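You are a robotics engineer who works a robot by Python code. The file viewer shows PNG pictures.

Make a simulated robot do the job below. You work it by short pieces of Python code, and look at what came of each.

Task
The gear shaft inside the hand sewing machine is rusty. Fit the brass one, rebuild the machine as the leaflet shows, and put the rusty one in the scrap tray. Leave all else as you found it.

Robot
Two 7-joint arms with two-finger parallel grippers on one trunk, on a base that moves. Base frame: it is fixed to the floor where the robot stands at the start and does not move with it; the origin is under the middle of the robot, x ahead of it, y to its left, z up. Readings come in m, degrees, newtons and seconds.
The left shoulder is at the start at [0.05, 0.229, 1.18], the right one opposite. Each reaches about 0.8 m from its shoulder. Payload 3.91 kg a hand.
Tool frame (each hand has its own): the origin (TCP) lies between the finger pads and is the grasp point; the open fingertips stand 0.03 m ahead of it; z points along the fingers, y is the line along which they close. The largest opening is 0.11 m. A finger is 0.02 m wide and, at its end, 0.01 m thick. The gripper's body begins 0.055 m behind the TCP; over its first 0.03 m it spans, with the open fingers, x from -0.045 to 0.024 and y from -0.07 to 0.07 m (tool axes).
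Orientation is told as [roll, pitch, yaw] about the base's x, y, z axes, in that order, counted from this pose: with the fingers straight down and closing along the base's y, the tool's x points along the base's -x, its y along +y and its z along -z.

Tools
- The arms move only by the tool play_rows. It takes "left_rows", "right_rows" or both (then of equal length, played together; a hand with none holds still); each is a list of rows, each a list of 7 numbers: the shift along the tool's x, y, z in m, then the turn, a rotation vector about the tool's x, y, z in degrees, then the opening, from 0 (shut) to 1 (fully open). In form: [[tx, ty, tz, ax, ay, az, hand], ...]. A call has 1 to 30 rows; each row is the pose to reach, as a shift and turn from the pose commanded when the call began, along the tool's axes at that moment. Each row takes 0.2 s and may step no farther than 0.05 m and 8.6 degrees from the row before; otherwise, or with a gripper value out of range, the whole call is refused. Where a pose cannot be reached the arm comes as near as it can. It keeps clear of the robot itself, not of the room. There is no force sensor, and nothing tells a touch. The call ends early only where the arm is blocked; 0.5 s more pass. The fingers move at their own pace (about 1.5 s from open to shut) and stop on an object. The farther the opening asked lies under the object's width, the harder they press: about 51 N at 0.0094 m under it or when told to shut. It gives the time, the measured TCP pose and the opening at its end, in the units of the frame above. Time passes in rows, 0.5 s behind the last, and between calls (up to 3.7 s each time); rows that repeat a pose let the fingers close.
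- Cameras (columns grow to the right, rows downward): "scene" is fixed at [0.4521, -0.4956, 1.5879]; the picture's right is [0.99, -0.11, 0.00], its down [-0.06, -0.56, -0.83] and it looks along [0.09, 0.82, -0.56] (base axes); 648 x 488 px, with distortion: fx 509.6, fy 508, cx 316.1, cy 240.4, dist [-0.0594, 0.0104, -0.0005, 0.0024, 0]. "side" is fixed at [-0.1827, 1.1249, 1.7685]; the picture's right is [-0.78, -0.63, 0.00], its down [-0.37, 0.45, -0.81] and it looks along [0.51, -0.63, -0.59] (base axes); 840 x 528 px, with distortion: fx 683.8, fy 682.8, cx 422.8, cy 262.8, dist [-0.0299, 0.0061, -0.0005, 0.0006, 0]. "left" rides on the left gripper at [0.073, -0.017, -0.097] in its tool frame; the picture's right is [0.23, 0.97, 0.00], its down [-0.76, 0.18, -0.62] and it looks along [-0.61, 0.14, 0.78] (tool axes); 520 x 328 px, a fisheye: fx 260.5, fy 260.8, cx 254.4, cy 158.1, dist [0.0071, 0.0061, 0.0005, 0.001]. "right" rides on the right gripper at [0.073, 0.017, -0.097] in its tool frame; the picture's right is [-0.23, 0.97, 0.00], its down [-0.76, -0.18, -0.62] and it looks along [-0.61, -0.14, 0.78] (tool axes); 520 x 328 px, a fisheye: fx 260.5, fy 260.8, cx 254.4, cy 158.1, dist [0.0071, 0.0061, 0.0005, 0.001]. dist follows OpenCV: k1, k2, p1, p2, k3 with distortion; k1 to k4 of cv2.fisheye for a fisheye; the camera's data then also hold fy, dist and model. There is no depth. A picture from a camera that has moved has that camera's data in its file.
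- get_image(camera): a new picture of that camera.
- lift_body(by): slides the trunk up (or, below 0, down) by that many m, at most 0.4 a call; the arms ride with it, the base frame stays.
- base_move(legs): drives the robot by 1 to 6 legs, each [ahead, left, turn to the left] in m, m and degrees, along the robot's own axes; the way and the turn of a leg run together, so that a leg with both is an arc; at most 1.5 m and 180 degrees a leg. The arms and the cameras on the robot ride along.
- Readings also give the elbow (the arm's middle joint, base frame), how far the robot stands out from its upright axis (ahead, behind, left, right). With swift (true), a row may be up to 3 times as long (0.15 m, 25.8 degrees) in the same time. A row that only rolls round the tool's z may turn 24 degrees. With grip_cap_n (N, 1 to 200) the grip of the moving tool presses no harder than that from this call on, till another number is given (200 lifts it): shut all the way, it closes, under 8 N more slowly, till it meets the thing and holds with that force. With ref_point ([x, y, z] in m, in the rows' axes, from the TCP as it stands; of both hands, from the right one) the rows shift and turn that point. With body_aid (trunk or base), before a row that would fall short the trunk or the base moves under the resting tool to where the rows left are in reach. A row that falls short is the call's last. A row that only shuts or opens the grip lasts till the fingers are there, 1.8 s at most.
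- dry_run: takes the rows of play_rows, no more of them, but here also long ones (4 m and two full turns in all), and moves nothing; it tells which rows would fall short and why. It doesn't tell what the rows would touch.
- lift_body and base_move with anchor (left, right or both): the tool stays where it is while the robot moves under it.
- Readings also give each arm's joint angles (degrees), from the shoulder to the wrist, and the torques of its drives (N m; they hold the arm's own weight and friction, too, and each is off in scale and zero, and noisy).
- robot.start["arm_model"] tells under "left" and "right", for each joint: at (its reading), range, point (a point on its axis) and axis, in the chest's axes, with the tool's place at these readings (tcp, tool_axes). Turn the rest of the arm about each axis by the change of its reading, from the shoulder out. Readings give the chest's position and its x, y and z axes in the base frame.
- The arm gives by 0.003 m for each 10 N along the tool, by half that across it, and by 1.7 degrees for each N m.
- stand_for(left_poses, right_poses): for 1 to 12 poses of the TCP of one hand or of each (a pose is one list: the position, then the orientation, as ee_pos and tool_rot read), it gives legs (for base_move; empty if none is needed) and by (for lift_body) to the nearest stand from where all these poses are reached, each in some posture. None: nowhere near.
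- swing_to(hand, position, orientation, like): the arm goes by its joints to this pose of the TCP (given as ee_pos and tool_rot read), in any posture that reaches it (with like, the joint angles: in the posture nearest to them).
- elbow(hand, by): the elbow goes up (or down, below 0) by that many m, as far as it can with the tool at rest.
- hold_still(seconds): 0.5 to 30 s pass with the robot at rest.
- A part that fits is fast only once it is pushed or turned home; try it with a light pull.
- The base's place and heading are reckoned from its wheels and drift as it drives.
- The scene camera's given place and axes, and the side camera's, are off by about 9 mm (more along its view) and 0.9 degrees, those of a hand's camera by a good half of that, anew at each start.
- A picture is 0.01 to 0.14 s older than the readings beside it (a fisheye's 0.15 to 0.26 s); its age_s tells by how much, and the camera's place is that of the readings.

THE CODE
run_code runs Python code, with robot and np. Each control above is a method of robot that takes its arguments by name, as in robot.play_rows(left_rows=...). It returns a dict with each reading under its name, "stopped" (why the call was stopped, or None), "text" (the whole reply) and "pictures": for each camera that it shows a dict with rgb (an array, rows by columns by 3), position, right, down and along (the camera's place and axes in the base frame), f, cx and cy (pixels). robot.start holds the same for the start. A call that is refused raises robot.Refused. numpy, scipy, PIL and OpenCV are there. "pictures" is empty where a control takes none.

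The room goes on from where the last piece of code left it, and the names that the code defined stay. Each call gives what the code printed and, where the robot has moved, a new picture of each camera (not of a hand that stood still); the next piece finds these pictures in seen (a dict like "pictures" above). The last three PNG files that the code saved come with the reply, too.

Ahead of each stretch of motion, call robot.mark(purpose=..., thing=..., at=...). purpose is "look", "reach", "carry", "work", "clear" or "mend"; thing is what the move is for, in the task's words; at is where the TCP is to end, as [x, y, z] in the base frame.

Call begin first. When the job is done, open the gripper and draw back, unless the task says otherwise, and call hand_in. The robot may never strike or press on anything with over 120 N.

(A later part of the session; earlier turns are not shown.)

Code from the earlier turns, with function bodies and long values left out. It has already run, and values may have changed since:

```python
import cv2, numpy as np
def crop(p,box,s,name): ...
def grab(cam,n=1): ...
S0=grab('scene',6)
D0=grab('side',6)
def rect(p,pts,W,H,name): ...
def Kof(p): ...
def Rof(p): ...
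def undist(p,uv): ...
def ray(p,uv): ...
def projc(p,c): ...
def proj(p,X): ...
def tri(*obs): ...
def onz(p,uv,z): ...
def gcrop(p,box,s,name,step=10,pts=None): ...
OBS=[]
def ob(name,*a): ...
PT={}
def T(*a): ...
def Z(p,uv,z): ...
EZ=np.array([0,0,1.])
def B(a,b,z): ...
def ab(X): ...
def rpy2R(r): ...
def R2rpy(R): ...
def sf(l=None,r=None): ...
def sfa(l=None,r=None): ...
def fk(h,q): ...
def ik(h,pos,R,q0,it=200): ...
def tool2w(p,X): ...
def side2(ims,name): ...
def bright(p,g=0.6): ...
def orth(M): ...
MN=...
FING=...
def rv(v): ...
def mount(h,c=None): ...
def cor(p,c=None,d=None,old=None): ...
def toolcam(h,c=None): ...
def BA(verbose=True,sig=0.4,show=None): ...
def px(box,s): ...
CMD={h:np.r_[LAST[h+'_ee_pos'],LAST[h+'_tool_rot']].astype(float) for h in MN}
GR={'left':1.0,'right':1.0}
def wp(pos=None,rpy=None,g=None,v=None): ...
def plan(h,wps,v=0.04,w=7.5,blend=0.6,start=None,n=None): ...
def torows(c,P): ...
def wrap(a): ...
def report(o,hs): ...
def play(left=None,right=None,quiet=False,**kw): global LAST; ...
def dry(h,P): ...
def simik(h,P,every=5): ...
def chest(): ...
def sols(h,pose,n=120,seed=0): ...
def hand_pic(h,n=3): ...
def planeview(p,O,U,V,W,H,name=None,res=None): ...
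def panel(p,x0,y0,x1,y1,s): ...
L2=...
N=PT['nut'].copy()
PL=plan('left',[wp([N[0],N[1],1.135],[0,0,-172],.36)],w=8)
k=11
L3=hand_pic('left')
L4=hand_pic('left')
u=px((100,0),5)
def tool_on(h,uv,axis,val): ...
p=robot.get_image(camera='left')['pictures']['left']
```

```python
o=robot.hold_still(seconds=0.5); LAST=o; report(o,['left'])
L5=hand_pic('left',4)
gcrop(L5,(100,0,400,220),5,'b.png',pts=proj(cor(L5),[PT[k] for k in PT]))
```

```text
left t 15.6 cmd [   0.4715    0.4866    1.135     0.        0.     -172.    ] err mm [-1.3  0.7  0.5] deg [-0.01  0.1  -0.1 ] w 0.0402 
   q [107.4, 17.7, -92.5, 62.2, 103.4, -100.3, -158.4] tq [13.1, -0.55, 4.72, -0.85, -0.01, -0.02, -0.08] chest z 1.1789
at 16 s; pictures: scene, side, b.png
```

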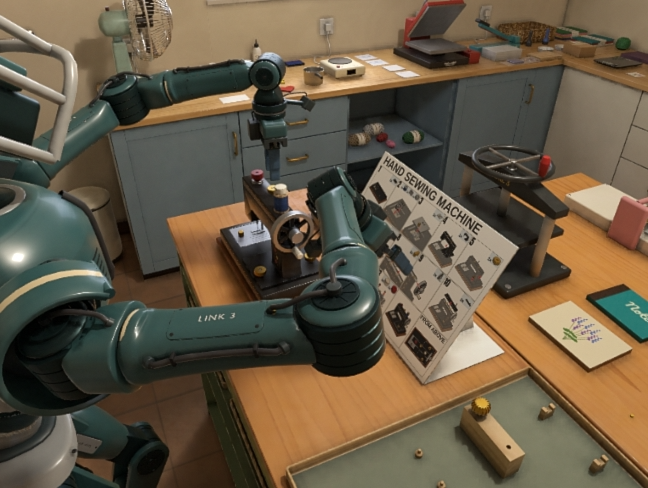

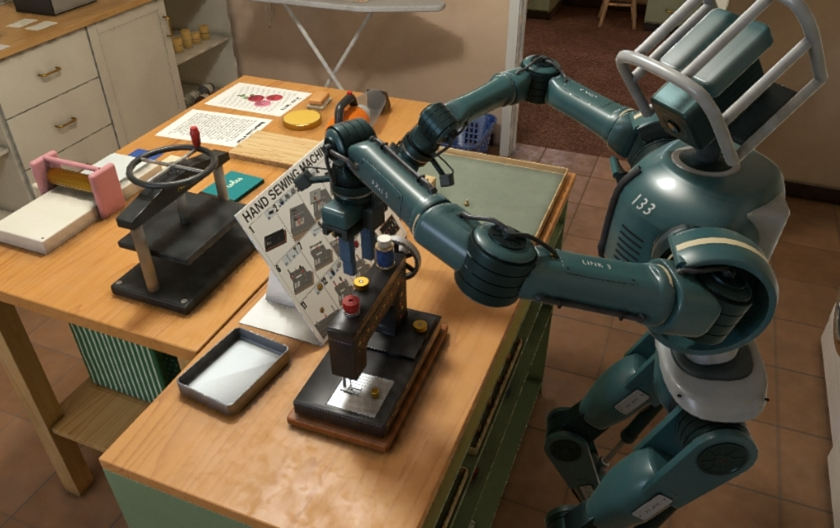

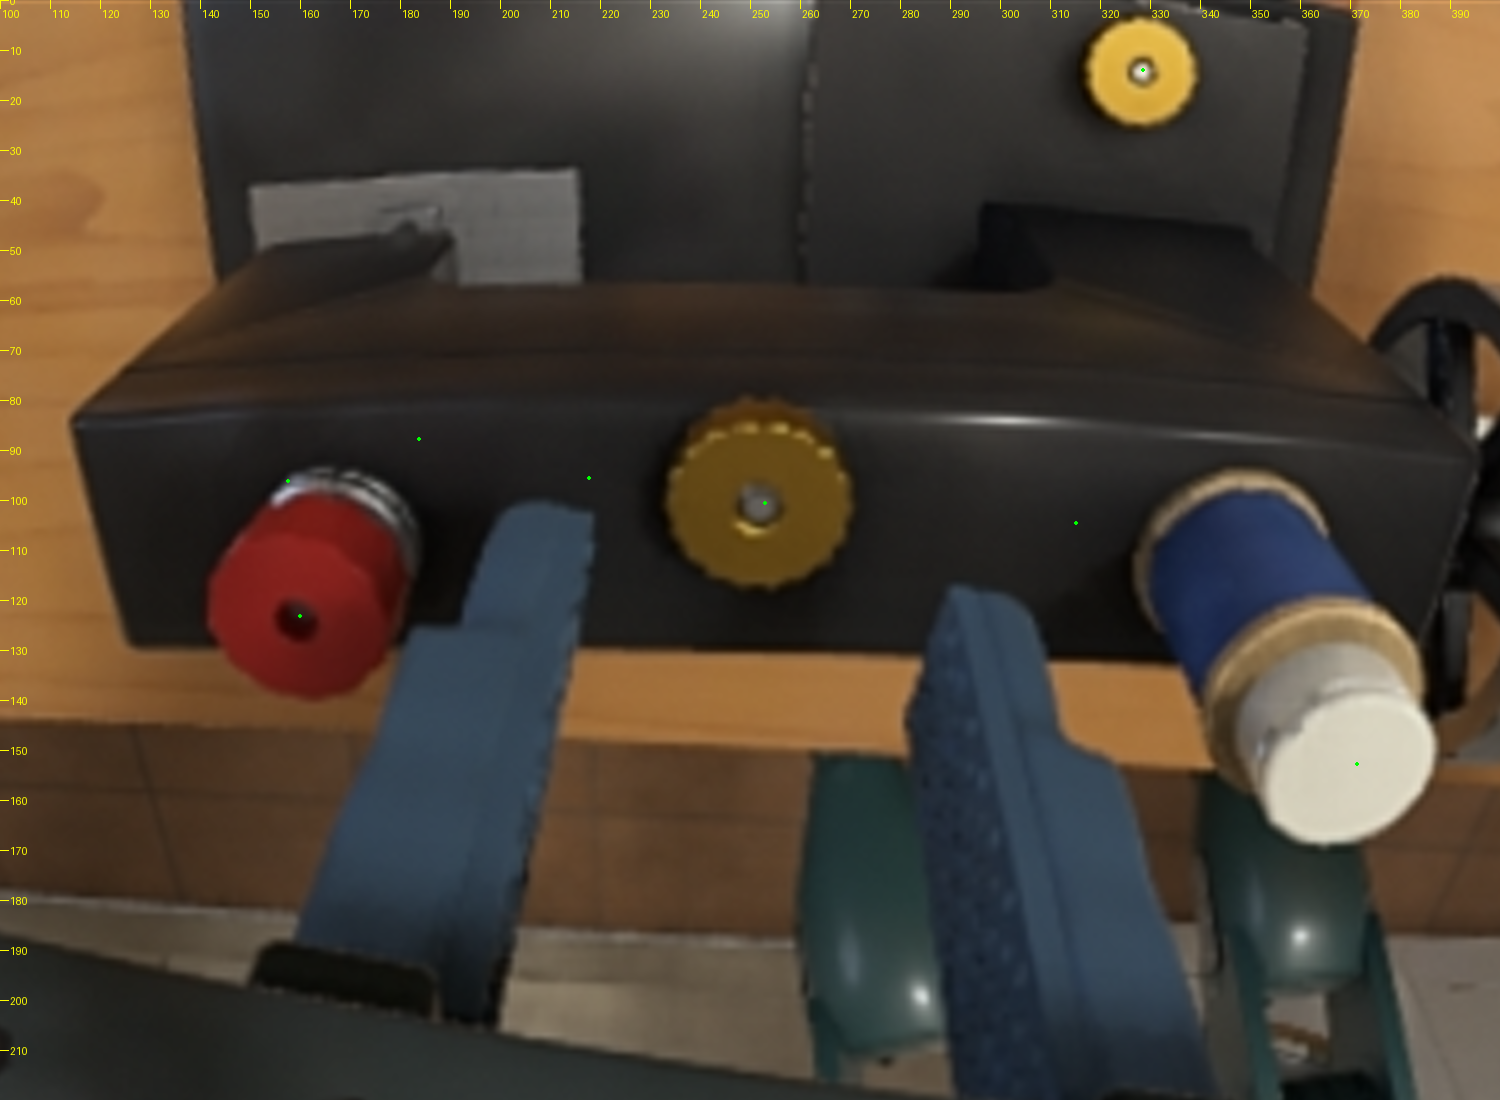

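```python
OBS[:]=[o_ for o_ in OBS if o_[1] is not L4]
u=px((100,0),5)
ob('red',(L5,u(295,619))); ob('nut',(L5,u(759,503))); ob('cap',(L5,u(1349,766))); ob('bnut2',(L5,u(1141,71)))
FING['left']=FING['left'][:4]+[((.0097,-.0201,.03),u(593,513)),((.0097,.0201,.03),u(951,586))]
# cover top corners
ob('cvA',(L5,u(72,423)),(L2,px((130,20),5)(1120,345)),(D0,px((280,225),5.5)(260,570)))
ob('cvB',(L5,u(128,648)),(L2,px((130,20),5)(1062,165)),(D0,px((280,225),5.5)(408,602)),(S0,px((210,160),7)(225,117)))
BA(show=['nut','red','cap','bnut','bnut2','pl2','cvA','cvB'])
def intool(p,X):
    d=p.get('d',np.zeros(6)); return (rv(d[3:])@p['Rt']).T@(X-p['tcp']-d[:3])
print('nut in tool',intool(L5,PT['nut']))
zt=PT['nut'][2]
print('dia',np.linalg.norm(Z(L5,u(667,500),zt)-Z(L5,u(852,505),zt)))
# lower rim of nut (nearest to the camera)
for z in (1.065,1.063,1.061,1.059): print(z,np.linalg.norm((Z(L5,u(760,397),z)-PT['nut'])[:2]))
MU=PT['red']-PT['cap']; MU[2]=0; MU/=np.linalg.norm(MU); MV=np.array([MU[1],-MU[0],0]); MYAW=np.degrees(np.arctan2(MV[1],MV[0])); print(MYAW)
MO=PT['cap']*[1,1,0]
def M(a,b,z): return MO+a*MV+b*MU+z*EZ
def mc(X): return np.array([(X-MO)@MV,(X-MO)@MU,X[2]])
for k in PT: print(k,mc(PT[k]))
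```

```text
bnut [0.4292 0.3826 0.9287] [[0.1, -0.1], [0.2, 0.3], [0.1, 0.0], [-0.1, 0.0], [0.1, 0.3], [0.3, 0.1], [-0.3, -0.2], [0.2, 0.2]]
bnut2 [0.5424 0.4219 0.9284] [[0.1, 0.2], [0.2, 0.1], [-0.2, 0.2]]
cap [0.483  0.4116 1.1123] [[-0.1, -0.1], [0.0, 0.1], [-0.3, -0.3], [0.3, -0.1], [0.6, -0.0], [0.2, -0.2], [0.2, -0.1], [0.1, -0.0], [0.4, -0.0]]
cvA [0.4415 0.5922 1.0566] [[-0.5, -0.3], [-0.5, -0.5], [0.2, -0.6]]
cvB [0.4009 0.5778 1.0562] [[0.1, 0.1], [-0.3, -0.1], [-1.3, -0.0], [-0.5, -0.1]]
nut [0.4692 0.4861 1.0717] [[0.3, 0.0], [-0.1, 0.3], [-0.1, -0.1], [-0.3, 0.4], [-0.1, -0.2], [-0.3, 0.1], [0.1, 0.2], [-0.1, -0.4], [0.1, 0.3]]
pl2 [0.3848 0.5057 0.9082] [[-0.0, -0.1], [0.5, -0.0], [-0.2, -0.1], [-0.2, 0.1], [0.3, 0.1], [0.2, -0.3]]
red [0.4367 0.543  1.0834] [[-0.1, -0.0], [0.2, 0.4], [0.2, 0.4], [-0.0, -0.0], [0.2, 0.4], [-0.3, 0.1], [0.3, -0.2]]
scene [-5.51  2.6  -8.84] [0.25 0.57 0.77]
side [ 2.05  1.25 13.28] [-0.15 -0.15  0.23]
left [ 2.74  0.66 -1.16] [-0.16  0.15  0.05]
right [-2.72 -8.82  4.92] [-0.18 -0.2  -0.57]
left fing [[0.4, -0.6], [-0.1, 0.7], [-0.0, 0.7], [-0.4, -0.2], [0.8, 0.3], [-0.5, 0.1]]
right fing [[-0.5, -0.8], [0.4, -0.0], [-0.4, -0.2], [-0.3, 1.1]]
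old [-0.0003  0.0033 -0.0097] d [[0.0, 0.1, -0.08, 0.05, 0.02, 0.02], [-0.14, -0.72, -0.22, -0.17, 0.05, 0.02], [-0.17, 0.58, -0.15, 0.03, -0.06, 0.05], [0.56, -0.47, 0.26, 0.01, 0.02, -0.03]]
nut in tool [-0.0015  0.0005  0.0641]
dia 0.025441472250985992
1.065 0.013322948627261395
1.063 0.01254035942665718
1.061 0.011757774935190842
1.059 0.010975196160215252
19.427231581348366
bnut [-0.0604 -0.0094  0.9287]
cap [0.     0.     1.1123]
gear [ 0.1232 -0.499   0.9294]
hole [ 0.1201 -0.57    0.9071]
nut [0.0118 0.0749 1.0717]
peg1 [ 0.0132 -0.4959  0.8745]
peg2 [ 0.011  -0.5553  0.8743]
pknob [-0.0435  0.1647  0.9208]
pl1 [-0.0606  0.2084  0.9084]
pl2 [-0.0613  0.1214  0.9082]
red [-0.      0.1393  1.0834]
bnut2 [ 0.0594 -0.0101  0.9284]
cvA [0.021  0.1841 1.0566]
cvB [-0.0221  0.184   1.0562]
at 16 s; pictures: none, as the robot has not moved
```

```python
def shift_tool(h,d): return CMD[h][:3]+rpy2R(CMD[h][3:])@np.array(d,float)
def hold(h,g=None,n=1): return np.repeat(np.r_[CMD[h],GR[h] if g is None else g][None],n,0)
def ext(P,g=None,n=1):
    r=P[-1].copy()
    if g is not None: r[6]=g
    return np.r_[P,np.repeat(r[None],n,0)]
NG=shift_tool('left',[-.0013,.0004,.044]); print(NG)
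robot.mark(purpose="reach",thing="cover nut",at=NG.tolist())
PL=plan('left',[wp(NG,None,.32)],v=.02)
play(left=ext(ext(PL),0,1),grip_cap_n=40)
La=hand_pic('left',2)
robot.mark(purpose="work",thing="cover nut",at=(NG+[0,0,.0003]).tolist())
PL=plan('left',[wp(NG+[0,0,.0002],[0,0,-132])],w=10,blend=.3)
play(left=ext(PL))
Lb=hand_pic('left',2)
side2([gcrop(La,(190,70,330,200),5,None),gcrop(Lb,(190,70,330,200),5,None)],'a.png')
```

```text
[0.4703 0.486  1.091 ]
left t 17.7 cmd [   0.4703    0.486     1.091     0.        0.     -172.    ] err mm [0.4 1.  0. ] deg [-0.11  0.09  0.  ] w 0.0242 
   q [103.5, 19.6, -94.2, 66.6, 101.5, -95.4, -156.4] tq [13.05, 0.4, 4.91, -1.61, -0.49, -0.06, 0.03] chest z 1.1809
left t 19.0 cmd [   0.4703    0.486     1.0912    0.        0.     -132.    ] err mm [ 0.2  1.5 -0.1] deg [-0.08  0.21  0.2 ] w 0.0242 
   q [104.4, 19.6, -95.9, 66.6, 102.9, -94.6, -116.4] tq [13.09, -0.68, 5.23, -1.32, -0.11, 0.03, -0.04] chest z 1.1808
at 19 s; pictures: scene, left, side, a.png
```

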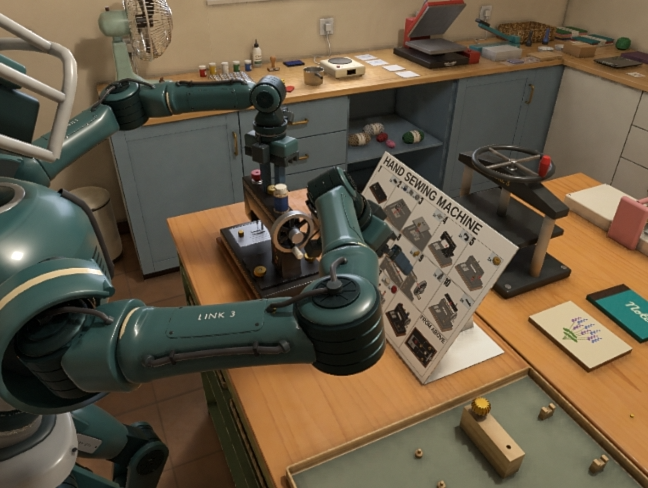

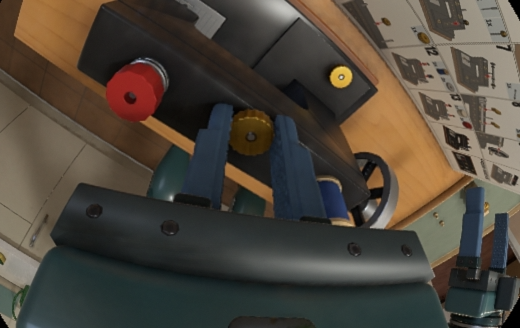

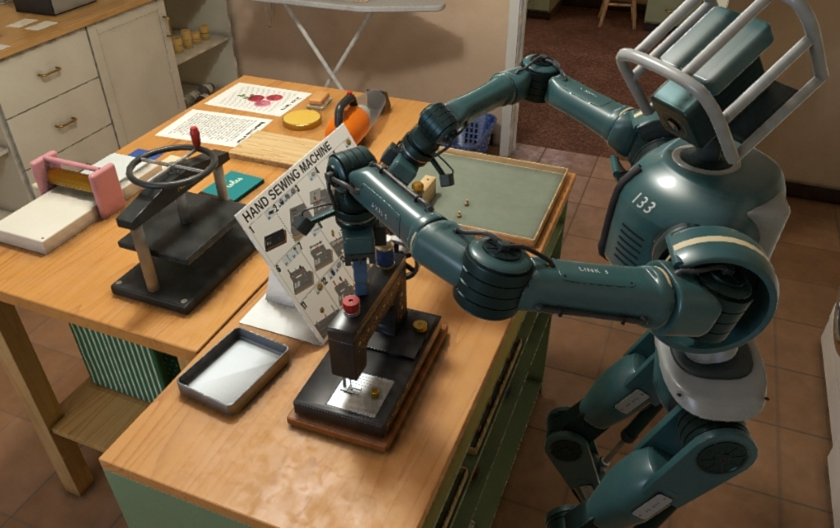

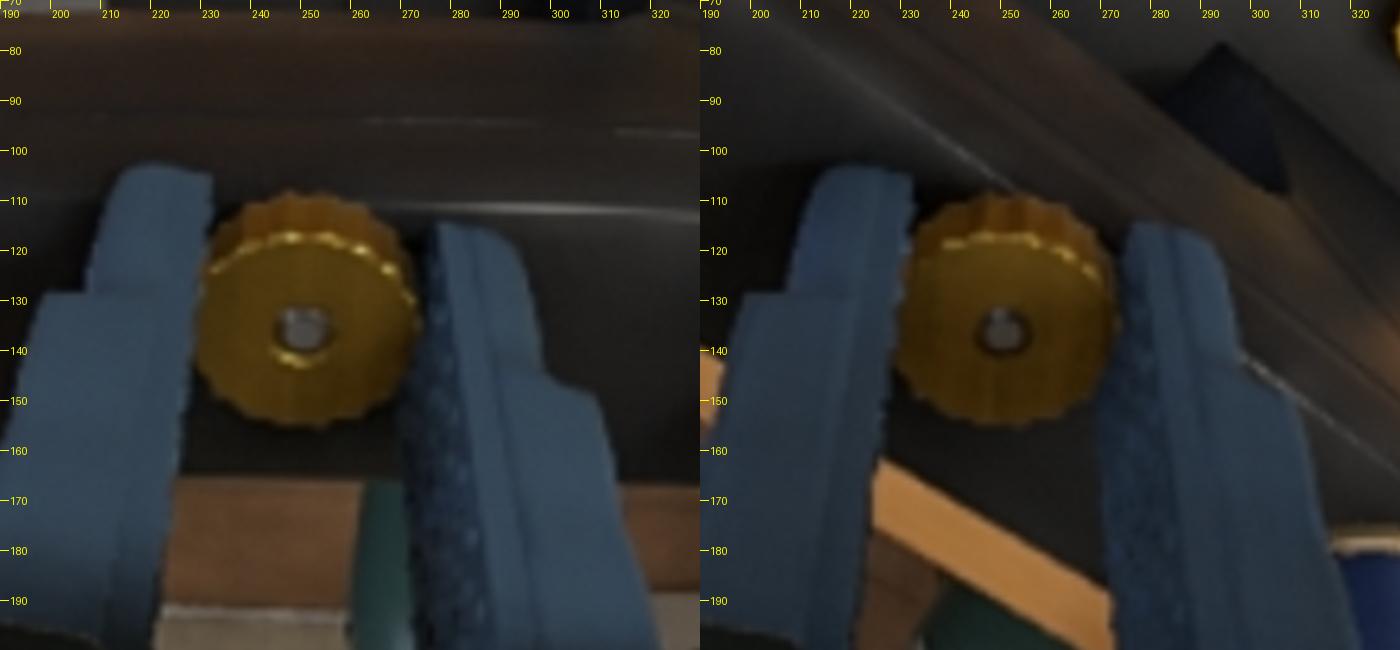

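```python
def roll(h,yaw1,dz,step=20):
    c=np.r_[CMD[h],GR[h]]; n=int(np.ceil(abs(yaw1-c[5])/step))+1
    s=np.r_[np.arange(n+1)]; s=np.clip((s-.5)/(n-1),0,1); s[0]=0; s=s[1:]; s[-1]=1
    P=np.repeat(c[None],n,0); P[:,5]+=(yaw1-c[5])*s; P[:,2]+=dz*s; return P
PL=roll('left',148,.0015); print(np.diff(PL[:,5]))
try: dry('left',PL)
except Exception as e: print(e)
robot.mark(purpose="work",thing="cover nut",at=PL[-1,:3].tolist())
try:
    play(left=ext(PL))
    Lc=hand_pic('left',2)
    side2([gcrop(La,(190,70,330,200),5,None),gcrop(Lc,(190,70,330,200),5,None)],'a.png')
except robot.Refused as e: print('refused',e)
```

```text
[20. 20. 20. 20. 20. 20. 20. 20. 20. 20. 20. 20. 20. 10.]
left hand would fall short: row 10, 11, 12, 13, 14, 15 (row 10: joint 7 at its end (1 is at the shoulder); short by 0.001 m and 113.0 degrees; another posture of the arm reaches the last pose; with body_aid the robot looks for a place from which the rows are in reach)
left t 22.4 cmd [  0.4703   0.486    1.0927   0.       0.     148.    ] err mm [-0.8  0.5 -0.6] deg [0.02 0.22 0.1 ] w 0.0239 
   q [118.5, 14.8, -122.1, 66.4, 125.2, -81.6, 157.5] tq [13.76, 0.03, 4.6, -3.8, -0.33, 0.45, -0.04] chest z 1.1799
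at 22 s; pictures: scene, left, side, a.png
```

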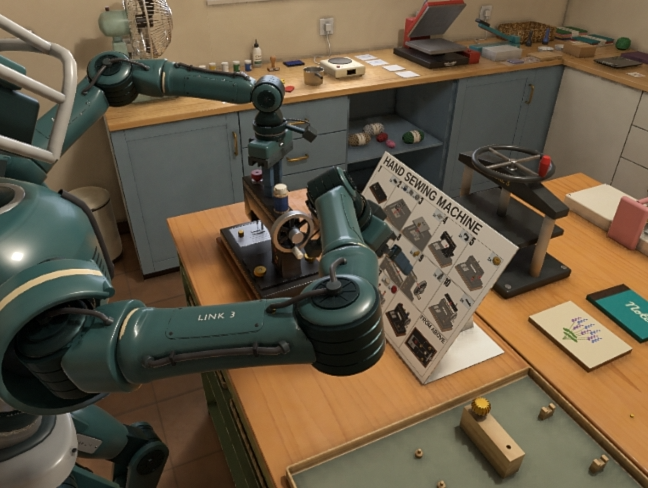

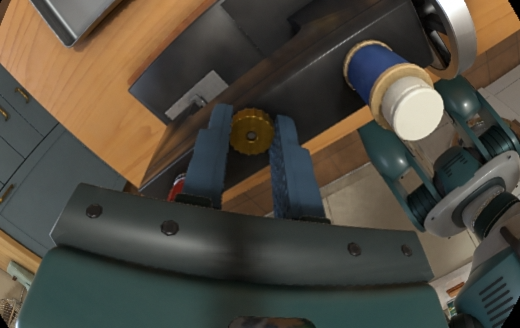

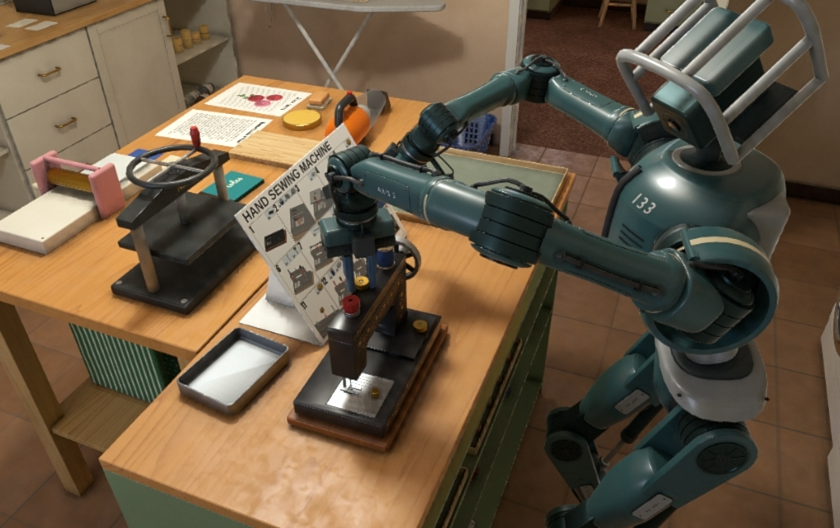

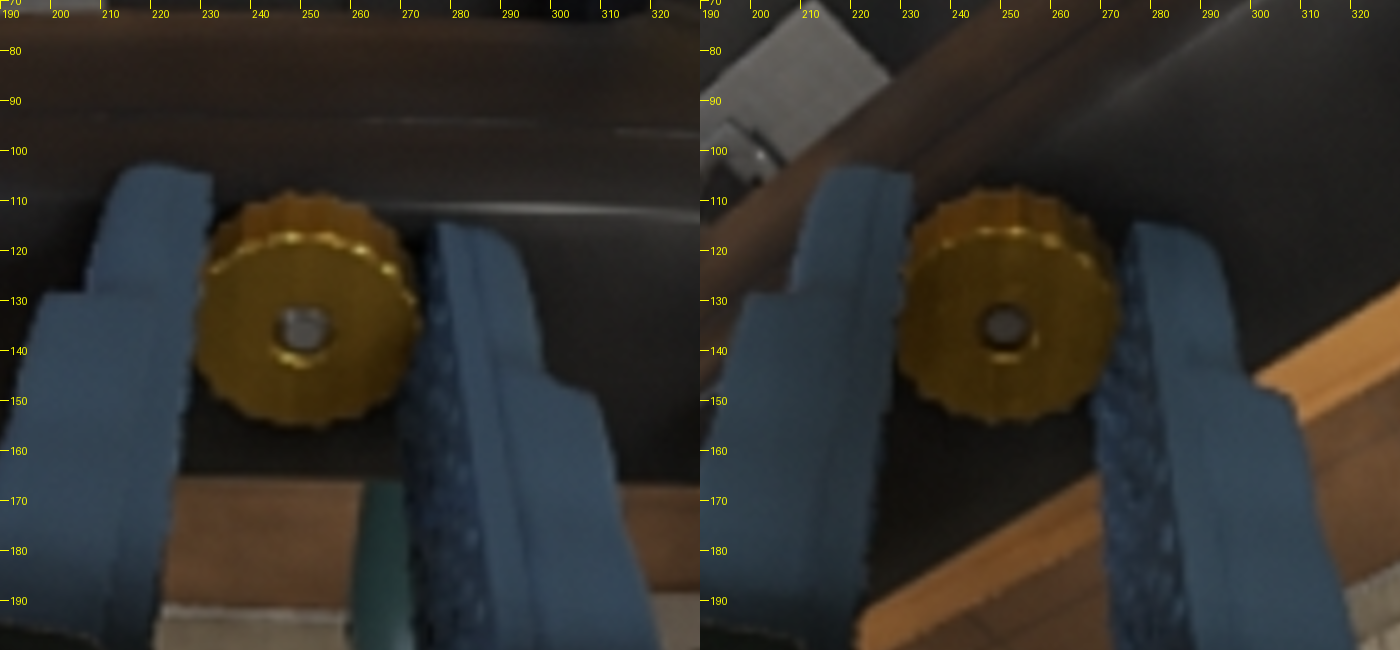

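```python
PL=plan('left',[wp(CMD['left'][:3]+[0,0,.0025])],blend=0)
play(left=ext(PL))
Ld=hand_pic('left',2)
side2([gcrop(Lc,(190,70,330,200),5,None),gcrop(Ld,(190,70,330,200),5,None)],'a.png')
```

```text
left t 22.8 cmd [  0.4703   0.486    1.0952   0.       0.     148.    ] err mm [-0.8  0.5 -3.1] deg [0.07 0.31 0.1 ] w 0.0239 
   q [118.6, 14.9, -122.1, 66.6, 125.2, -81.6, 157.7] tq [15.35, 0.86, 5.85, -3.64, -0.21, 0.21, -0.14] chest z 1.18
at 23 s; pictures: scene, side, a.png
```

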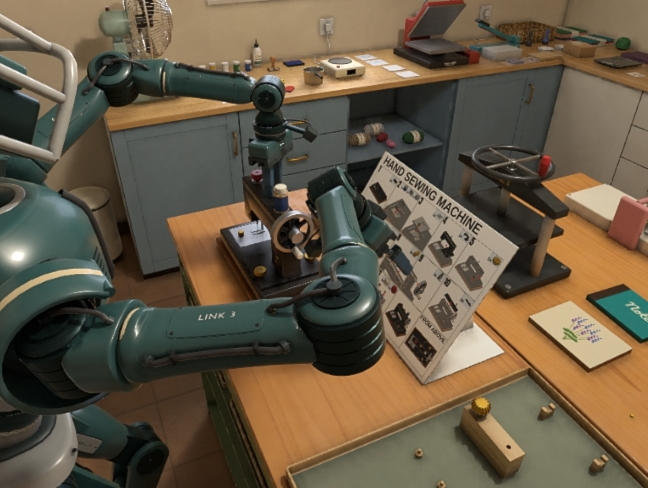

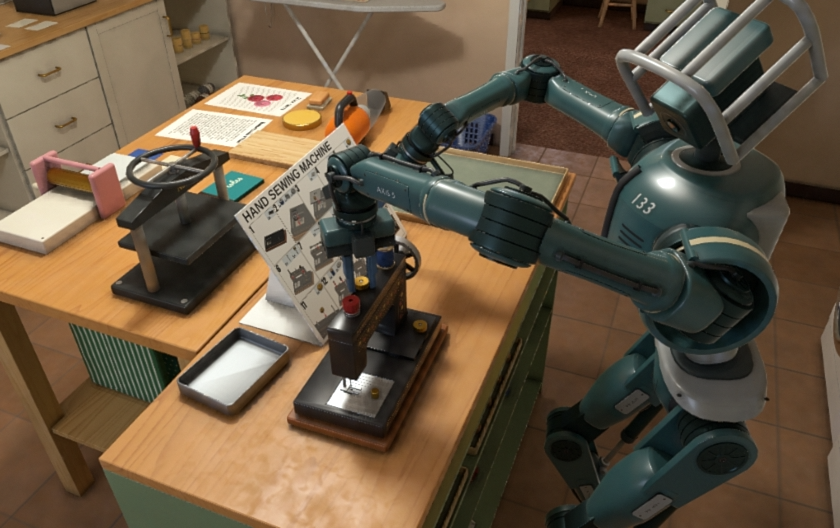

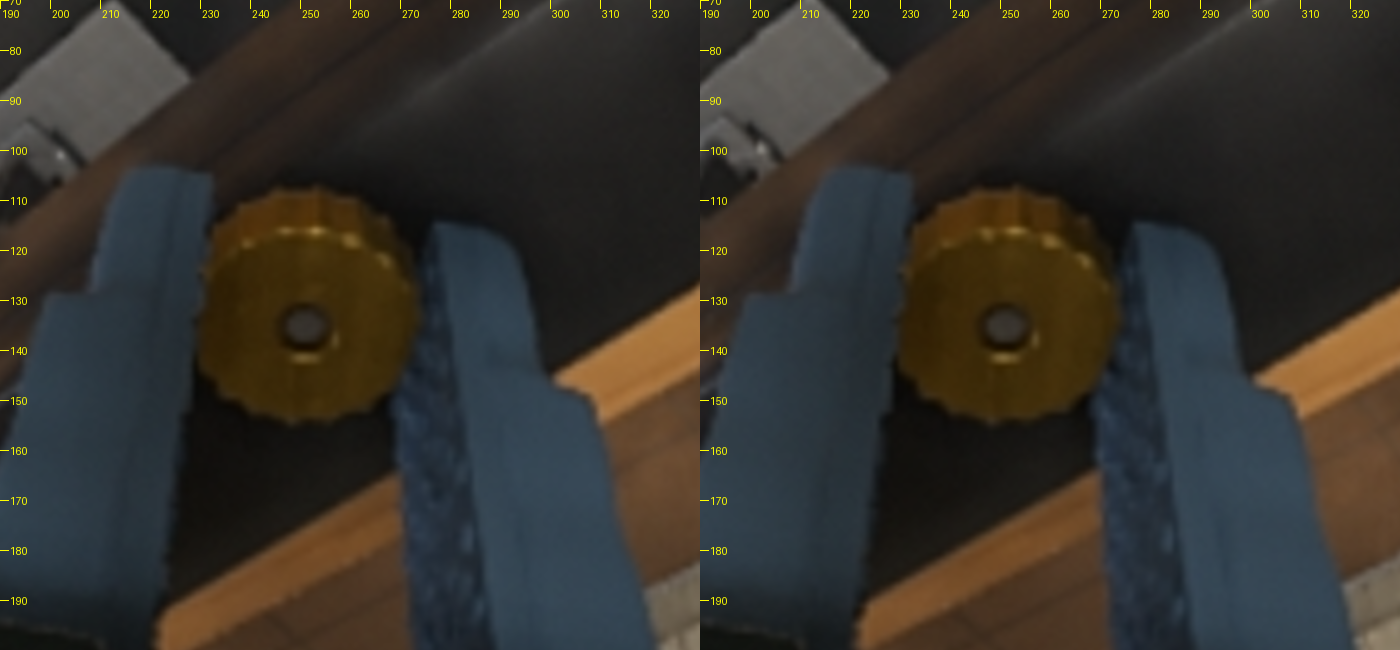

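```python
def stroke(h,y0,y1,z0,dz,gopen=.31,settle=True):
    c=np.r_[CMD[h],GR[h]]; a=c.copy(); a[2]=z0
    b=a.copy(); b[6]=gopen
    sv=(CMD[h].copy(),GR[h]); CMD[h]=b[:6].copy(); GR[h]=gopen
    P1=roll(h,y0,0,step=23); CMD[h],GR[h]=sv
    P=np.r_[a[None],b[None],P1]
    o=play(**{h:ext(P,0,1)},quiet=True)
    print('gripped',o[h+'_gripper_width'],o[h+'_ee_pos'],o[h+'_joint angles'])
    if o['stopped']: return o
    P2=roll(h,y1,dz,step=22)
    return play(**{h:ext(P2) if settle else P2})
robot.mark(purpose="work",thing="cover nut",at=[NG[0],NG[1],1.095])
stroke('left',-176,152,1.092,.003)
Le=hand_pic('left',2)
side2([gcrop(Lc,(190,70,330,200),5,None),gcrop(Le,(190,70,330,200),5,None)],'a.png')
```

```text
gripped 0.0238 [0.4693, 0.4867, 1.0926] [102.8, 19.9, -92.9, 67.1, 100.5, -95.9, -160.0]
left t 31.6 cmd [  0.4703   0.486    1.095    0.       0.     152.    ] err mm [-0.6  0.1 -1.3] deg [-0.18  0.09  0.2 ] w 0.0238 
   q [119.0, 14.7, -122.7, 66.4, 125.9, -81.4, 161.3] tq [13.72, -0.32, 4.38, -3.71, -0.25, 0.38, -0.03] chest z 1.1784
at 32 s; pictures: scene, left, side, a.png
```

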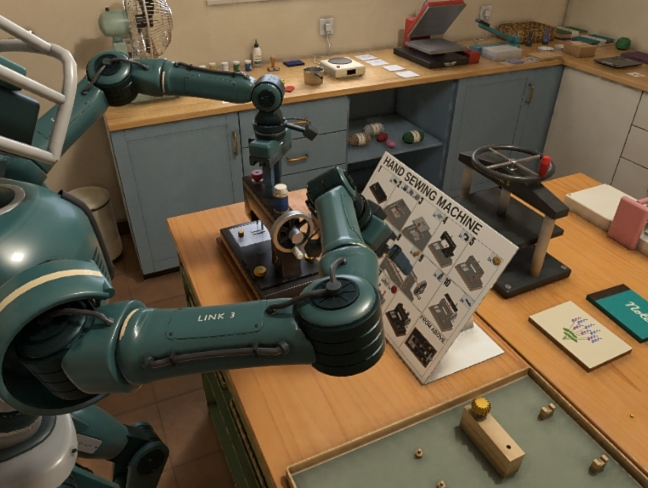

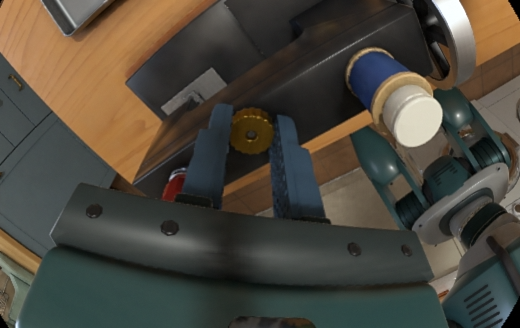

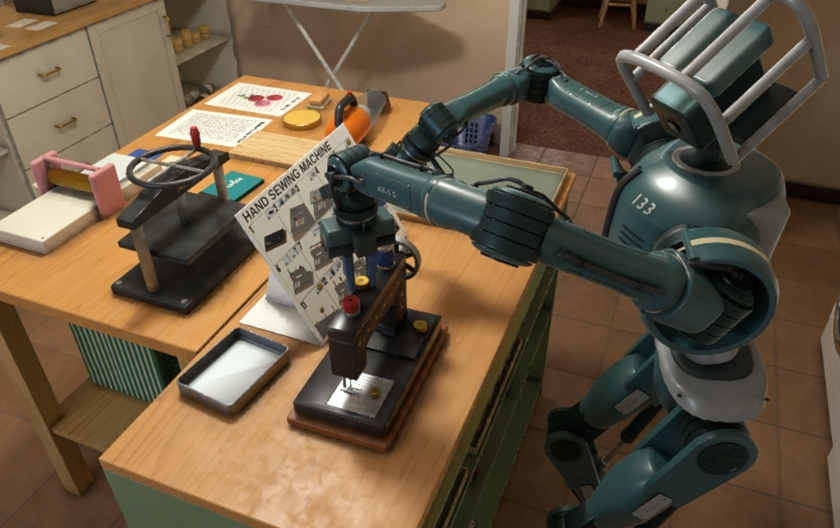

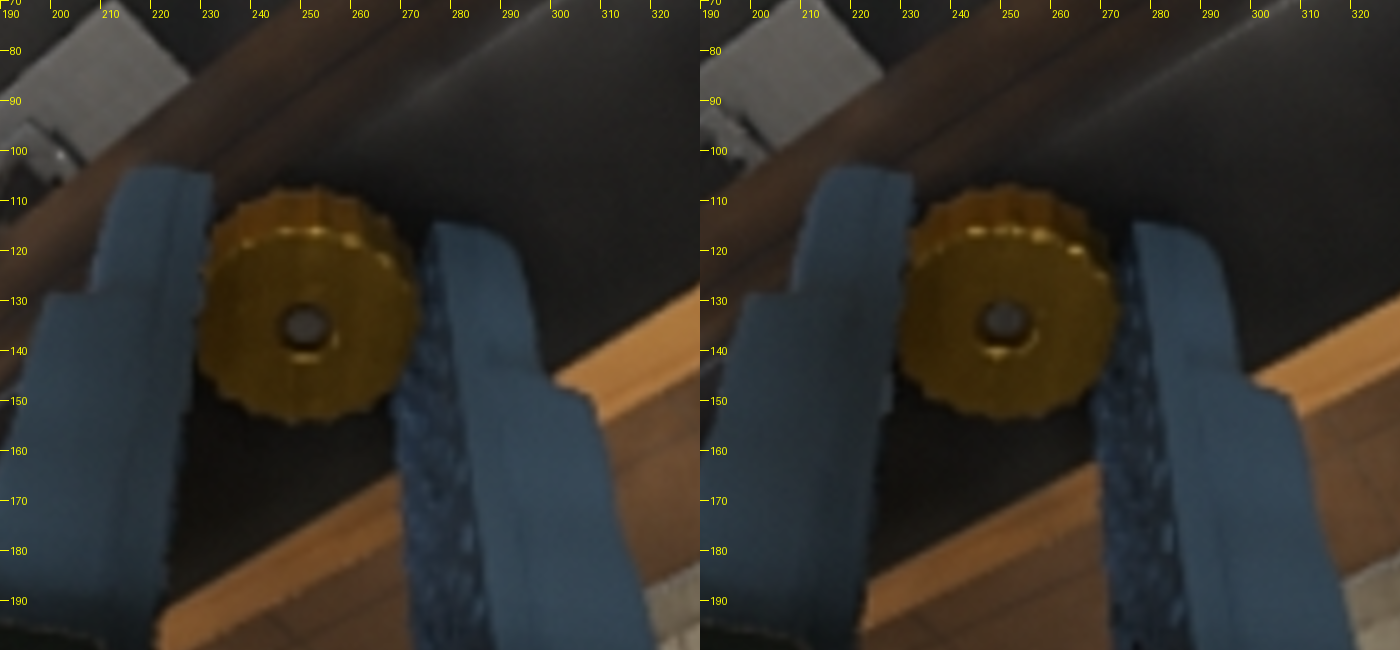

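```python
z0=LAST['left_ee_pos'][2]
PL=plan('left',[wp(CMD['left'][:3]+[0,0,.002])],blend=0)
play(left=ext(PL)); print('rise',LAST['left_ee_pos'][2]-z0)
Lf=hand_pic('left',2)
side2([gcrop(Le,(190,70,330,200),5,None),gcrop(Lf,(190,70,330,200),5,None)],'a.png')
```

```text
left t 32.0 cmd [  0.4703   0.486    1.097    0.       0.     152.    ] err mm [-0.6  0.1 -3.3] deg [-0.04  0.14  0.3 ] w 0.0238 
   q [119.0, 14.7, -122.7, 66.4, 125.9, -81.5, 161.4] tq [15.13, -0.36, 5.47, -3.63, -0.19, 0.36, -0.02] chest z 1.1784
rise 0.0
at 32 s; pictures: scene, side, a.png
```

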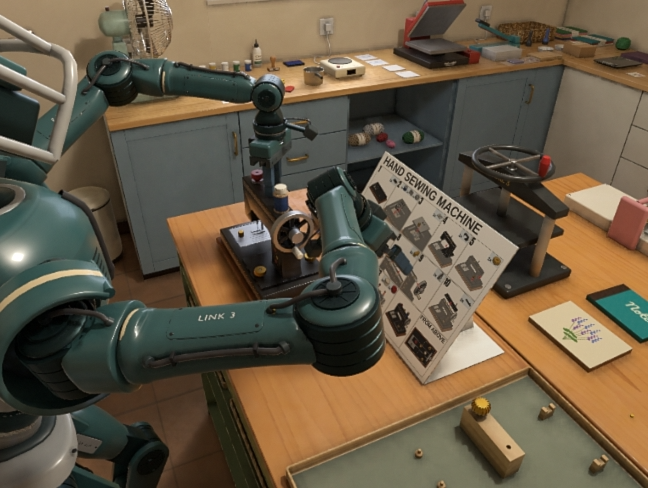

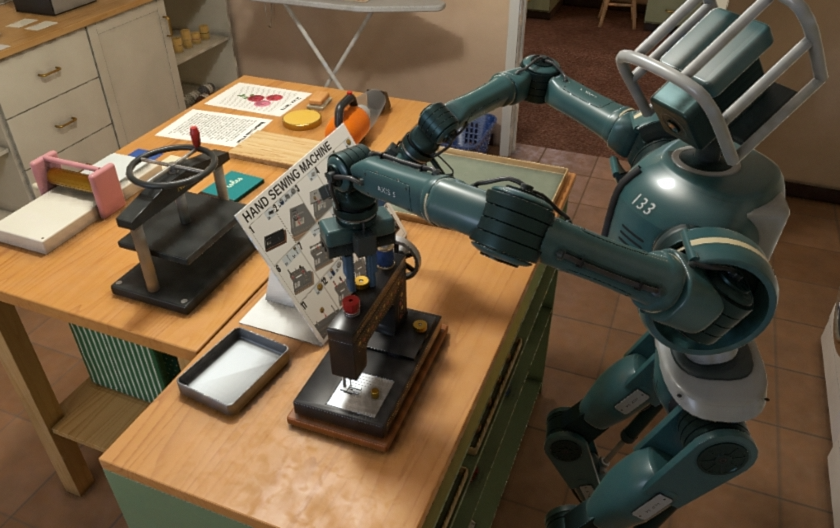

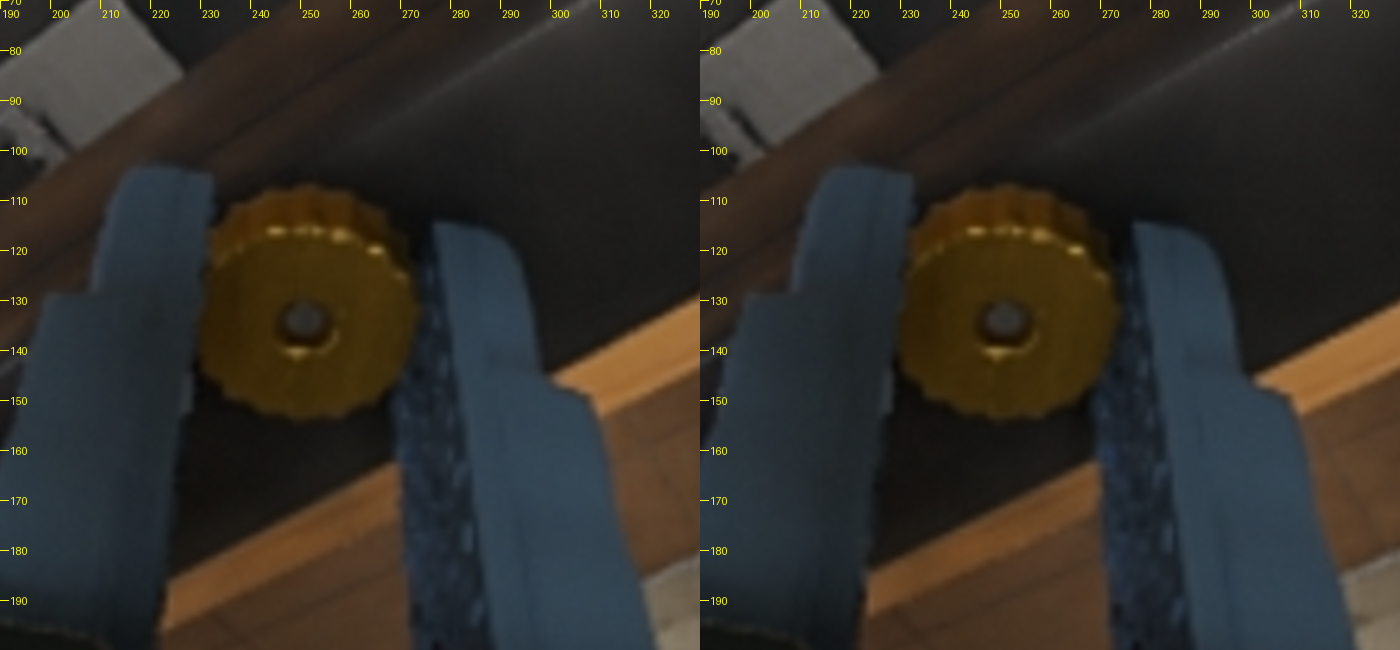

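```python
robot.mark(purpose="work",thing="cover nut",at=[NG[0],NG[1],1.098])
stroke('left',-176,152,1.0928,.005)
Lg=hand_pic('left',2)
side2([gcrop(Le,(190,70,330,200),5,None),gcrop(Lg,(190,70,330,200),5,None)],'a.png')
```

```text
gripped 0.0238 [0.4711, 0.4866, 1.0931] [103.9, 19.5, -94.2, 66.4, 101.9, -95.7, -160.4]
left t 40.7 cmd [  0.4703   0.486    1.0978   0.       0.     152.    ] err mm [-0.4 -0.7 -3.7] deg [-0.13  0.18  0.3 ] w 0.0238 
   q [119.0, 14.7, -122.6, 66.5, 125.9, -81.5, 161.4] tq [17.22, 0.61, 5.95, -4.58, -0.11, 0.03, -0.12] chest z 1.1794
at 41 s; pictures: scene, side, a.png
```

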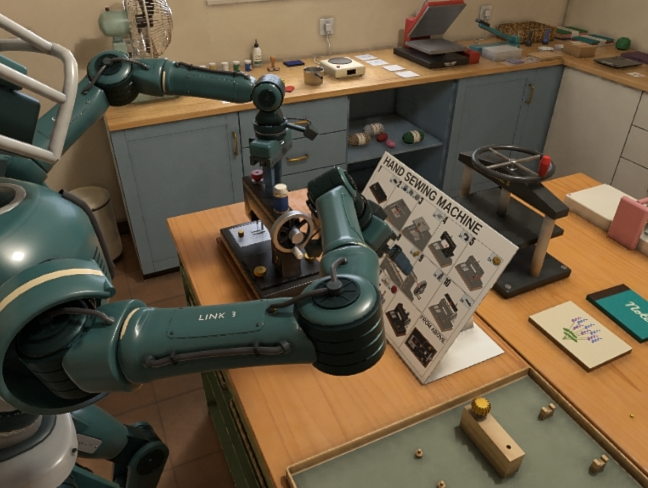

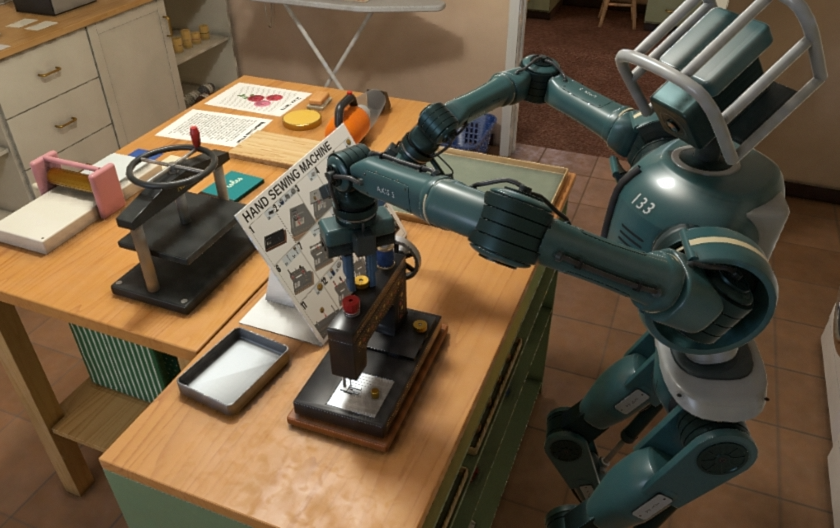

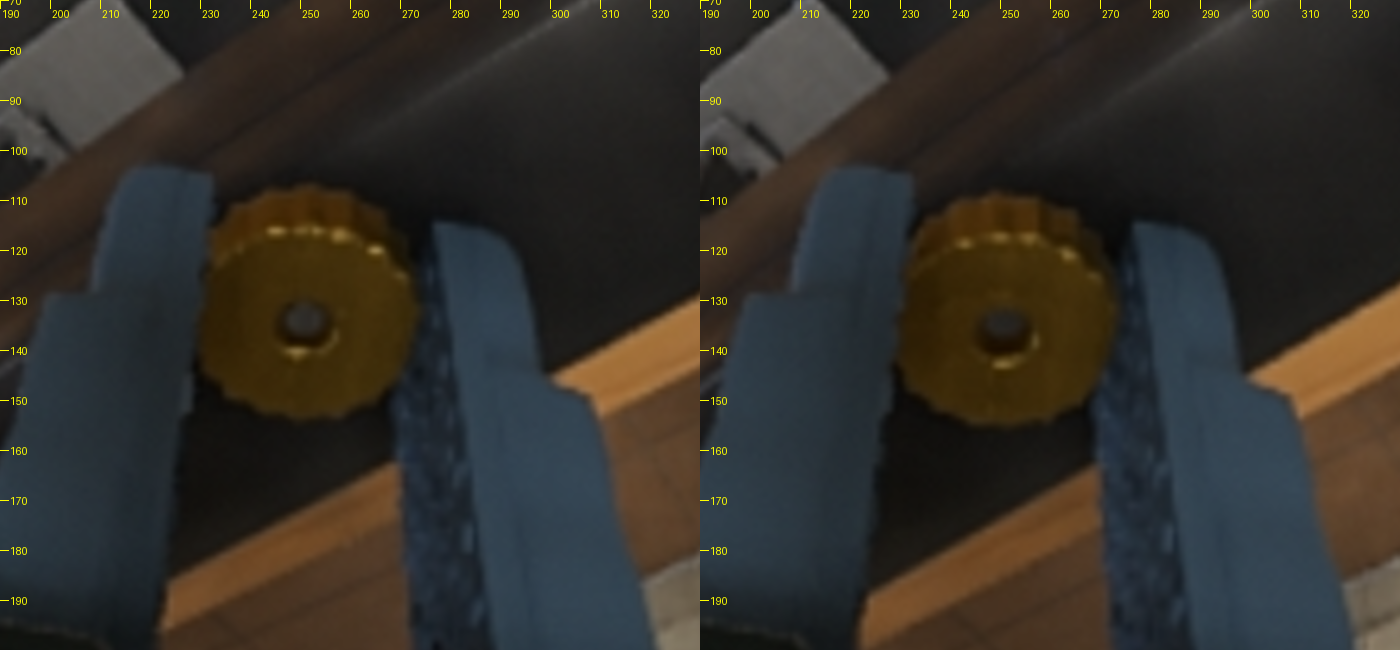

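```python
robot.mark(purpose="work",thing="cover nut",at=[NG[0],NG[1],1.099])
stroke('left',-176,152,1.094,.0045)
Lh=hand_pic('left',2)
side2([gcrop(Lg,(190,70,330,200),5,None),gcrop(Lh,(190,70,330,200),5,None)],'a.png')
```

```text
gripped 0.0239 [0.4703, 0.4857, 1.0942] [103.6, 19.5, -93.8, 66.3, 101.5, -95.9, -160.5]
left t 49.3 cmd [  0.4703   0.486    1.0985   0.       0.     152.    ] err mm [ 0.6 -0.2 -4.4] deg [-0.31  0.05 -0.  ] w 0.0238 
   q [118.5, 15.1, -121.5, 66.5, 125.0, -81.8, 161.6] tq [16.87, 1.19, 5.17, -4.38, -0.54, 0.02, -0.06] chest z 1.1801
at 49 s; pictures: scene, side, a.png
```

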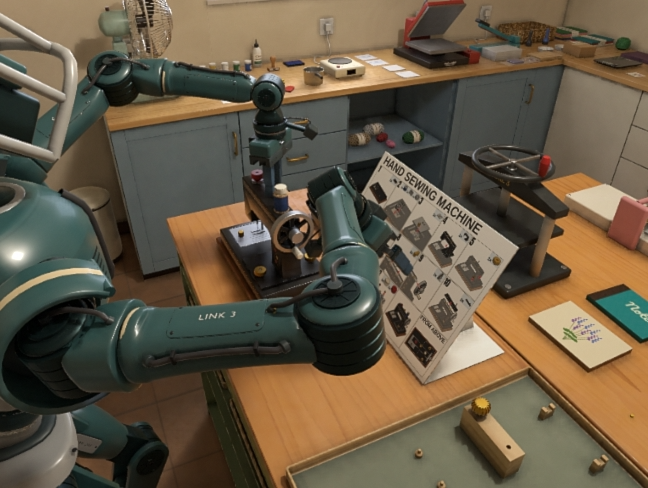

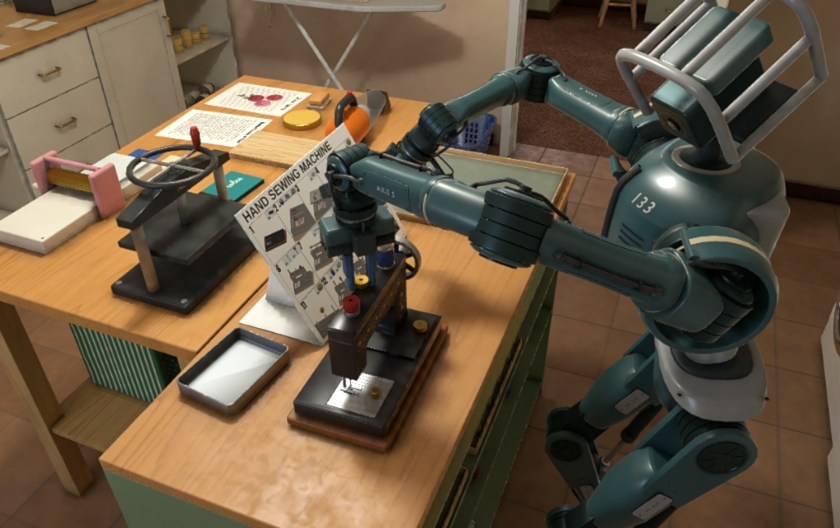

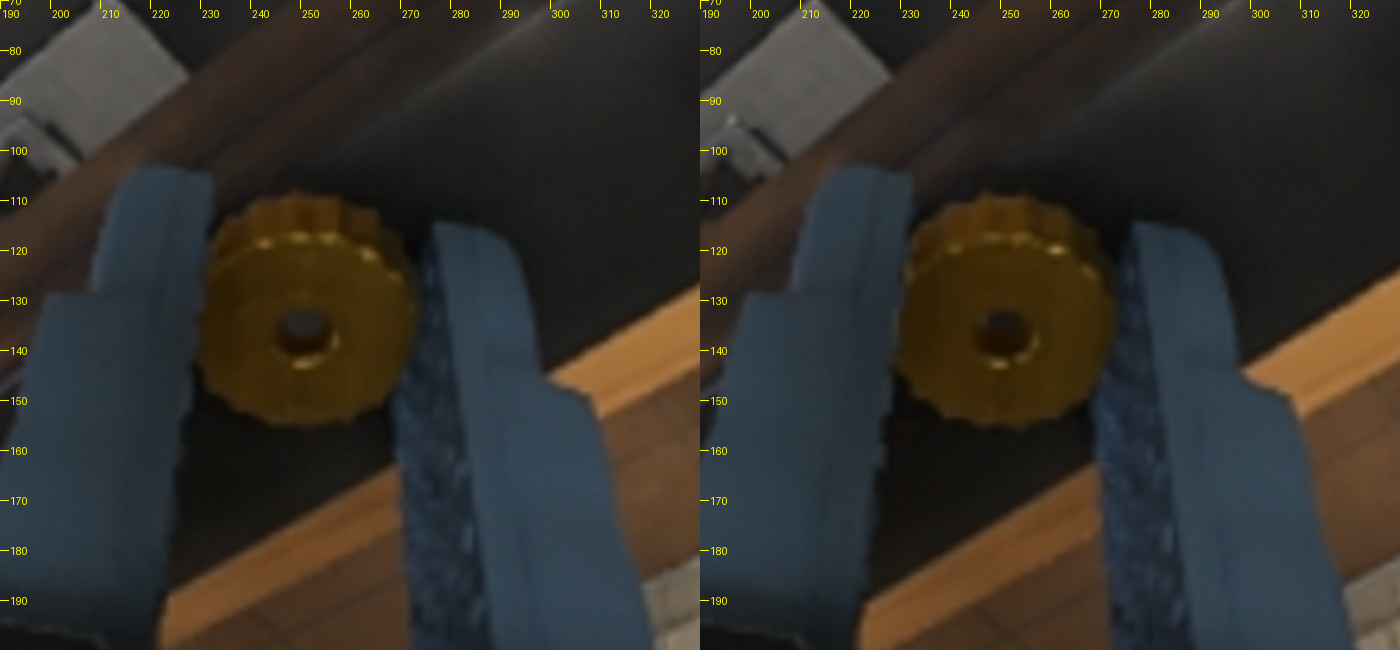

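```python
TOT=320+328*3; ims=[]
for k in range(3):
    z0=1.091+0.0008*TOT/360+.0005
    robot.mark(purpose="work",thing="cover nut",at=[NG[0],NG[1],z0+.004])
    o=stroke('left',-176,152,z0,.0045); TOT+=328
    p=hand_pic('left',2); ims.append(gcrop(p,(210,95,290,165),6,None))
    if o['stopped'] or o['left_ee_pos'][2]-CMD['left'][2]>-.0019: break
print(TOT); side2(ims,'a.png')
```

```text
gripped 0.0239 [0.4712, 0.4863, 1.0942] [103.0, 19.4, -92.8, 66.1, 100.7, -96.5, -160.3]
left t 58.3 cmd [  0.4703   0.486    1.0989   0.       0.     152.    ] err mm [-1.4  0.3  0.4] deg [-0.14 -0.04  0.3 ] w 0.0238 
   q [118.4, 15.3, -120.7, 66.3, 124.3, -82.5, 161.9] tq [13.23, 0.44, 4.25, -2.28, 0.05, 0.02, -0.06] chest z 1.1813
1632
at 58 s; pictures: scene, left, side, a.png
```

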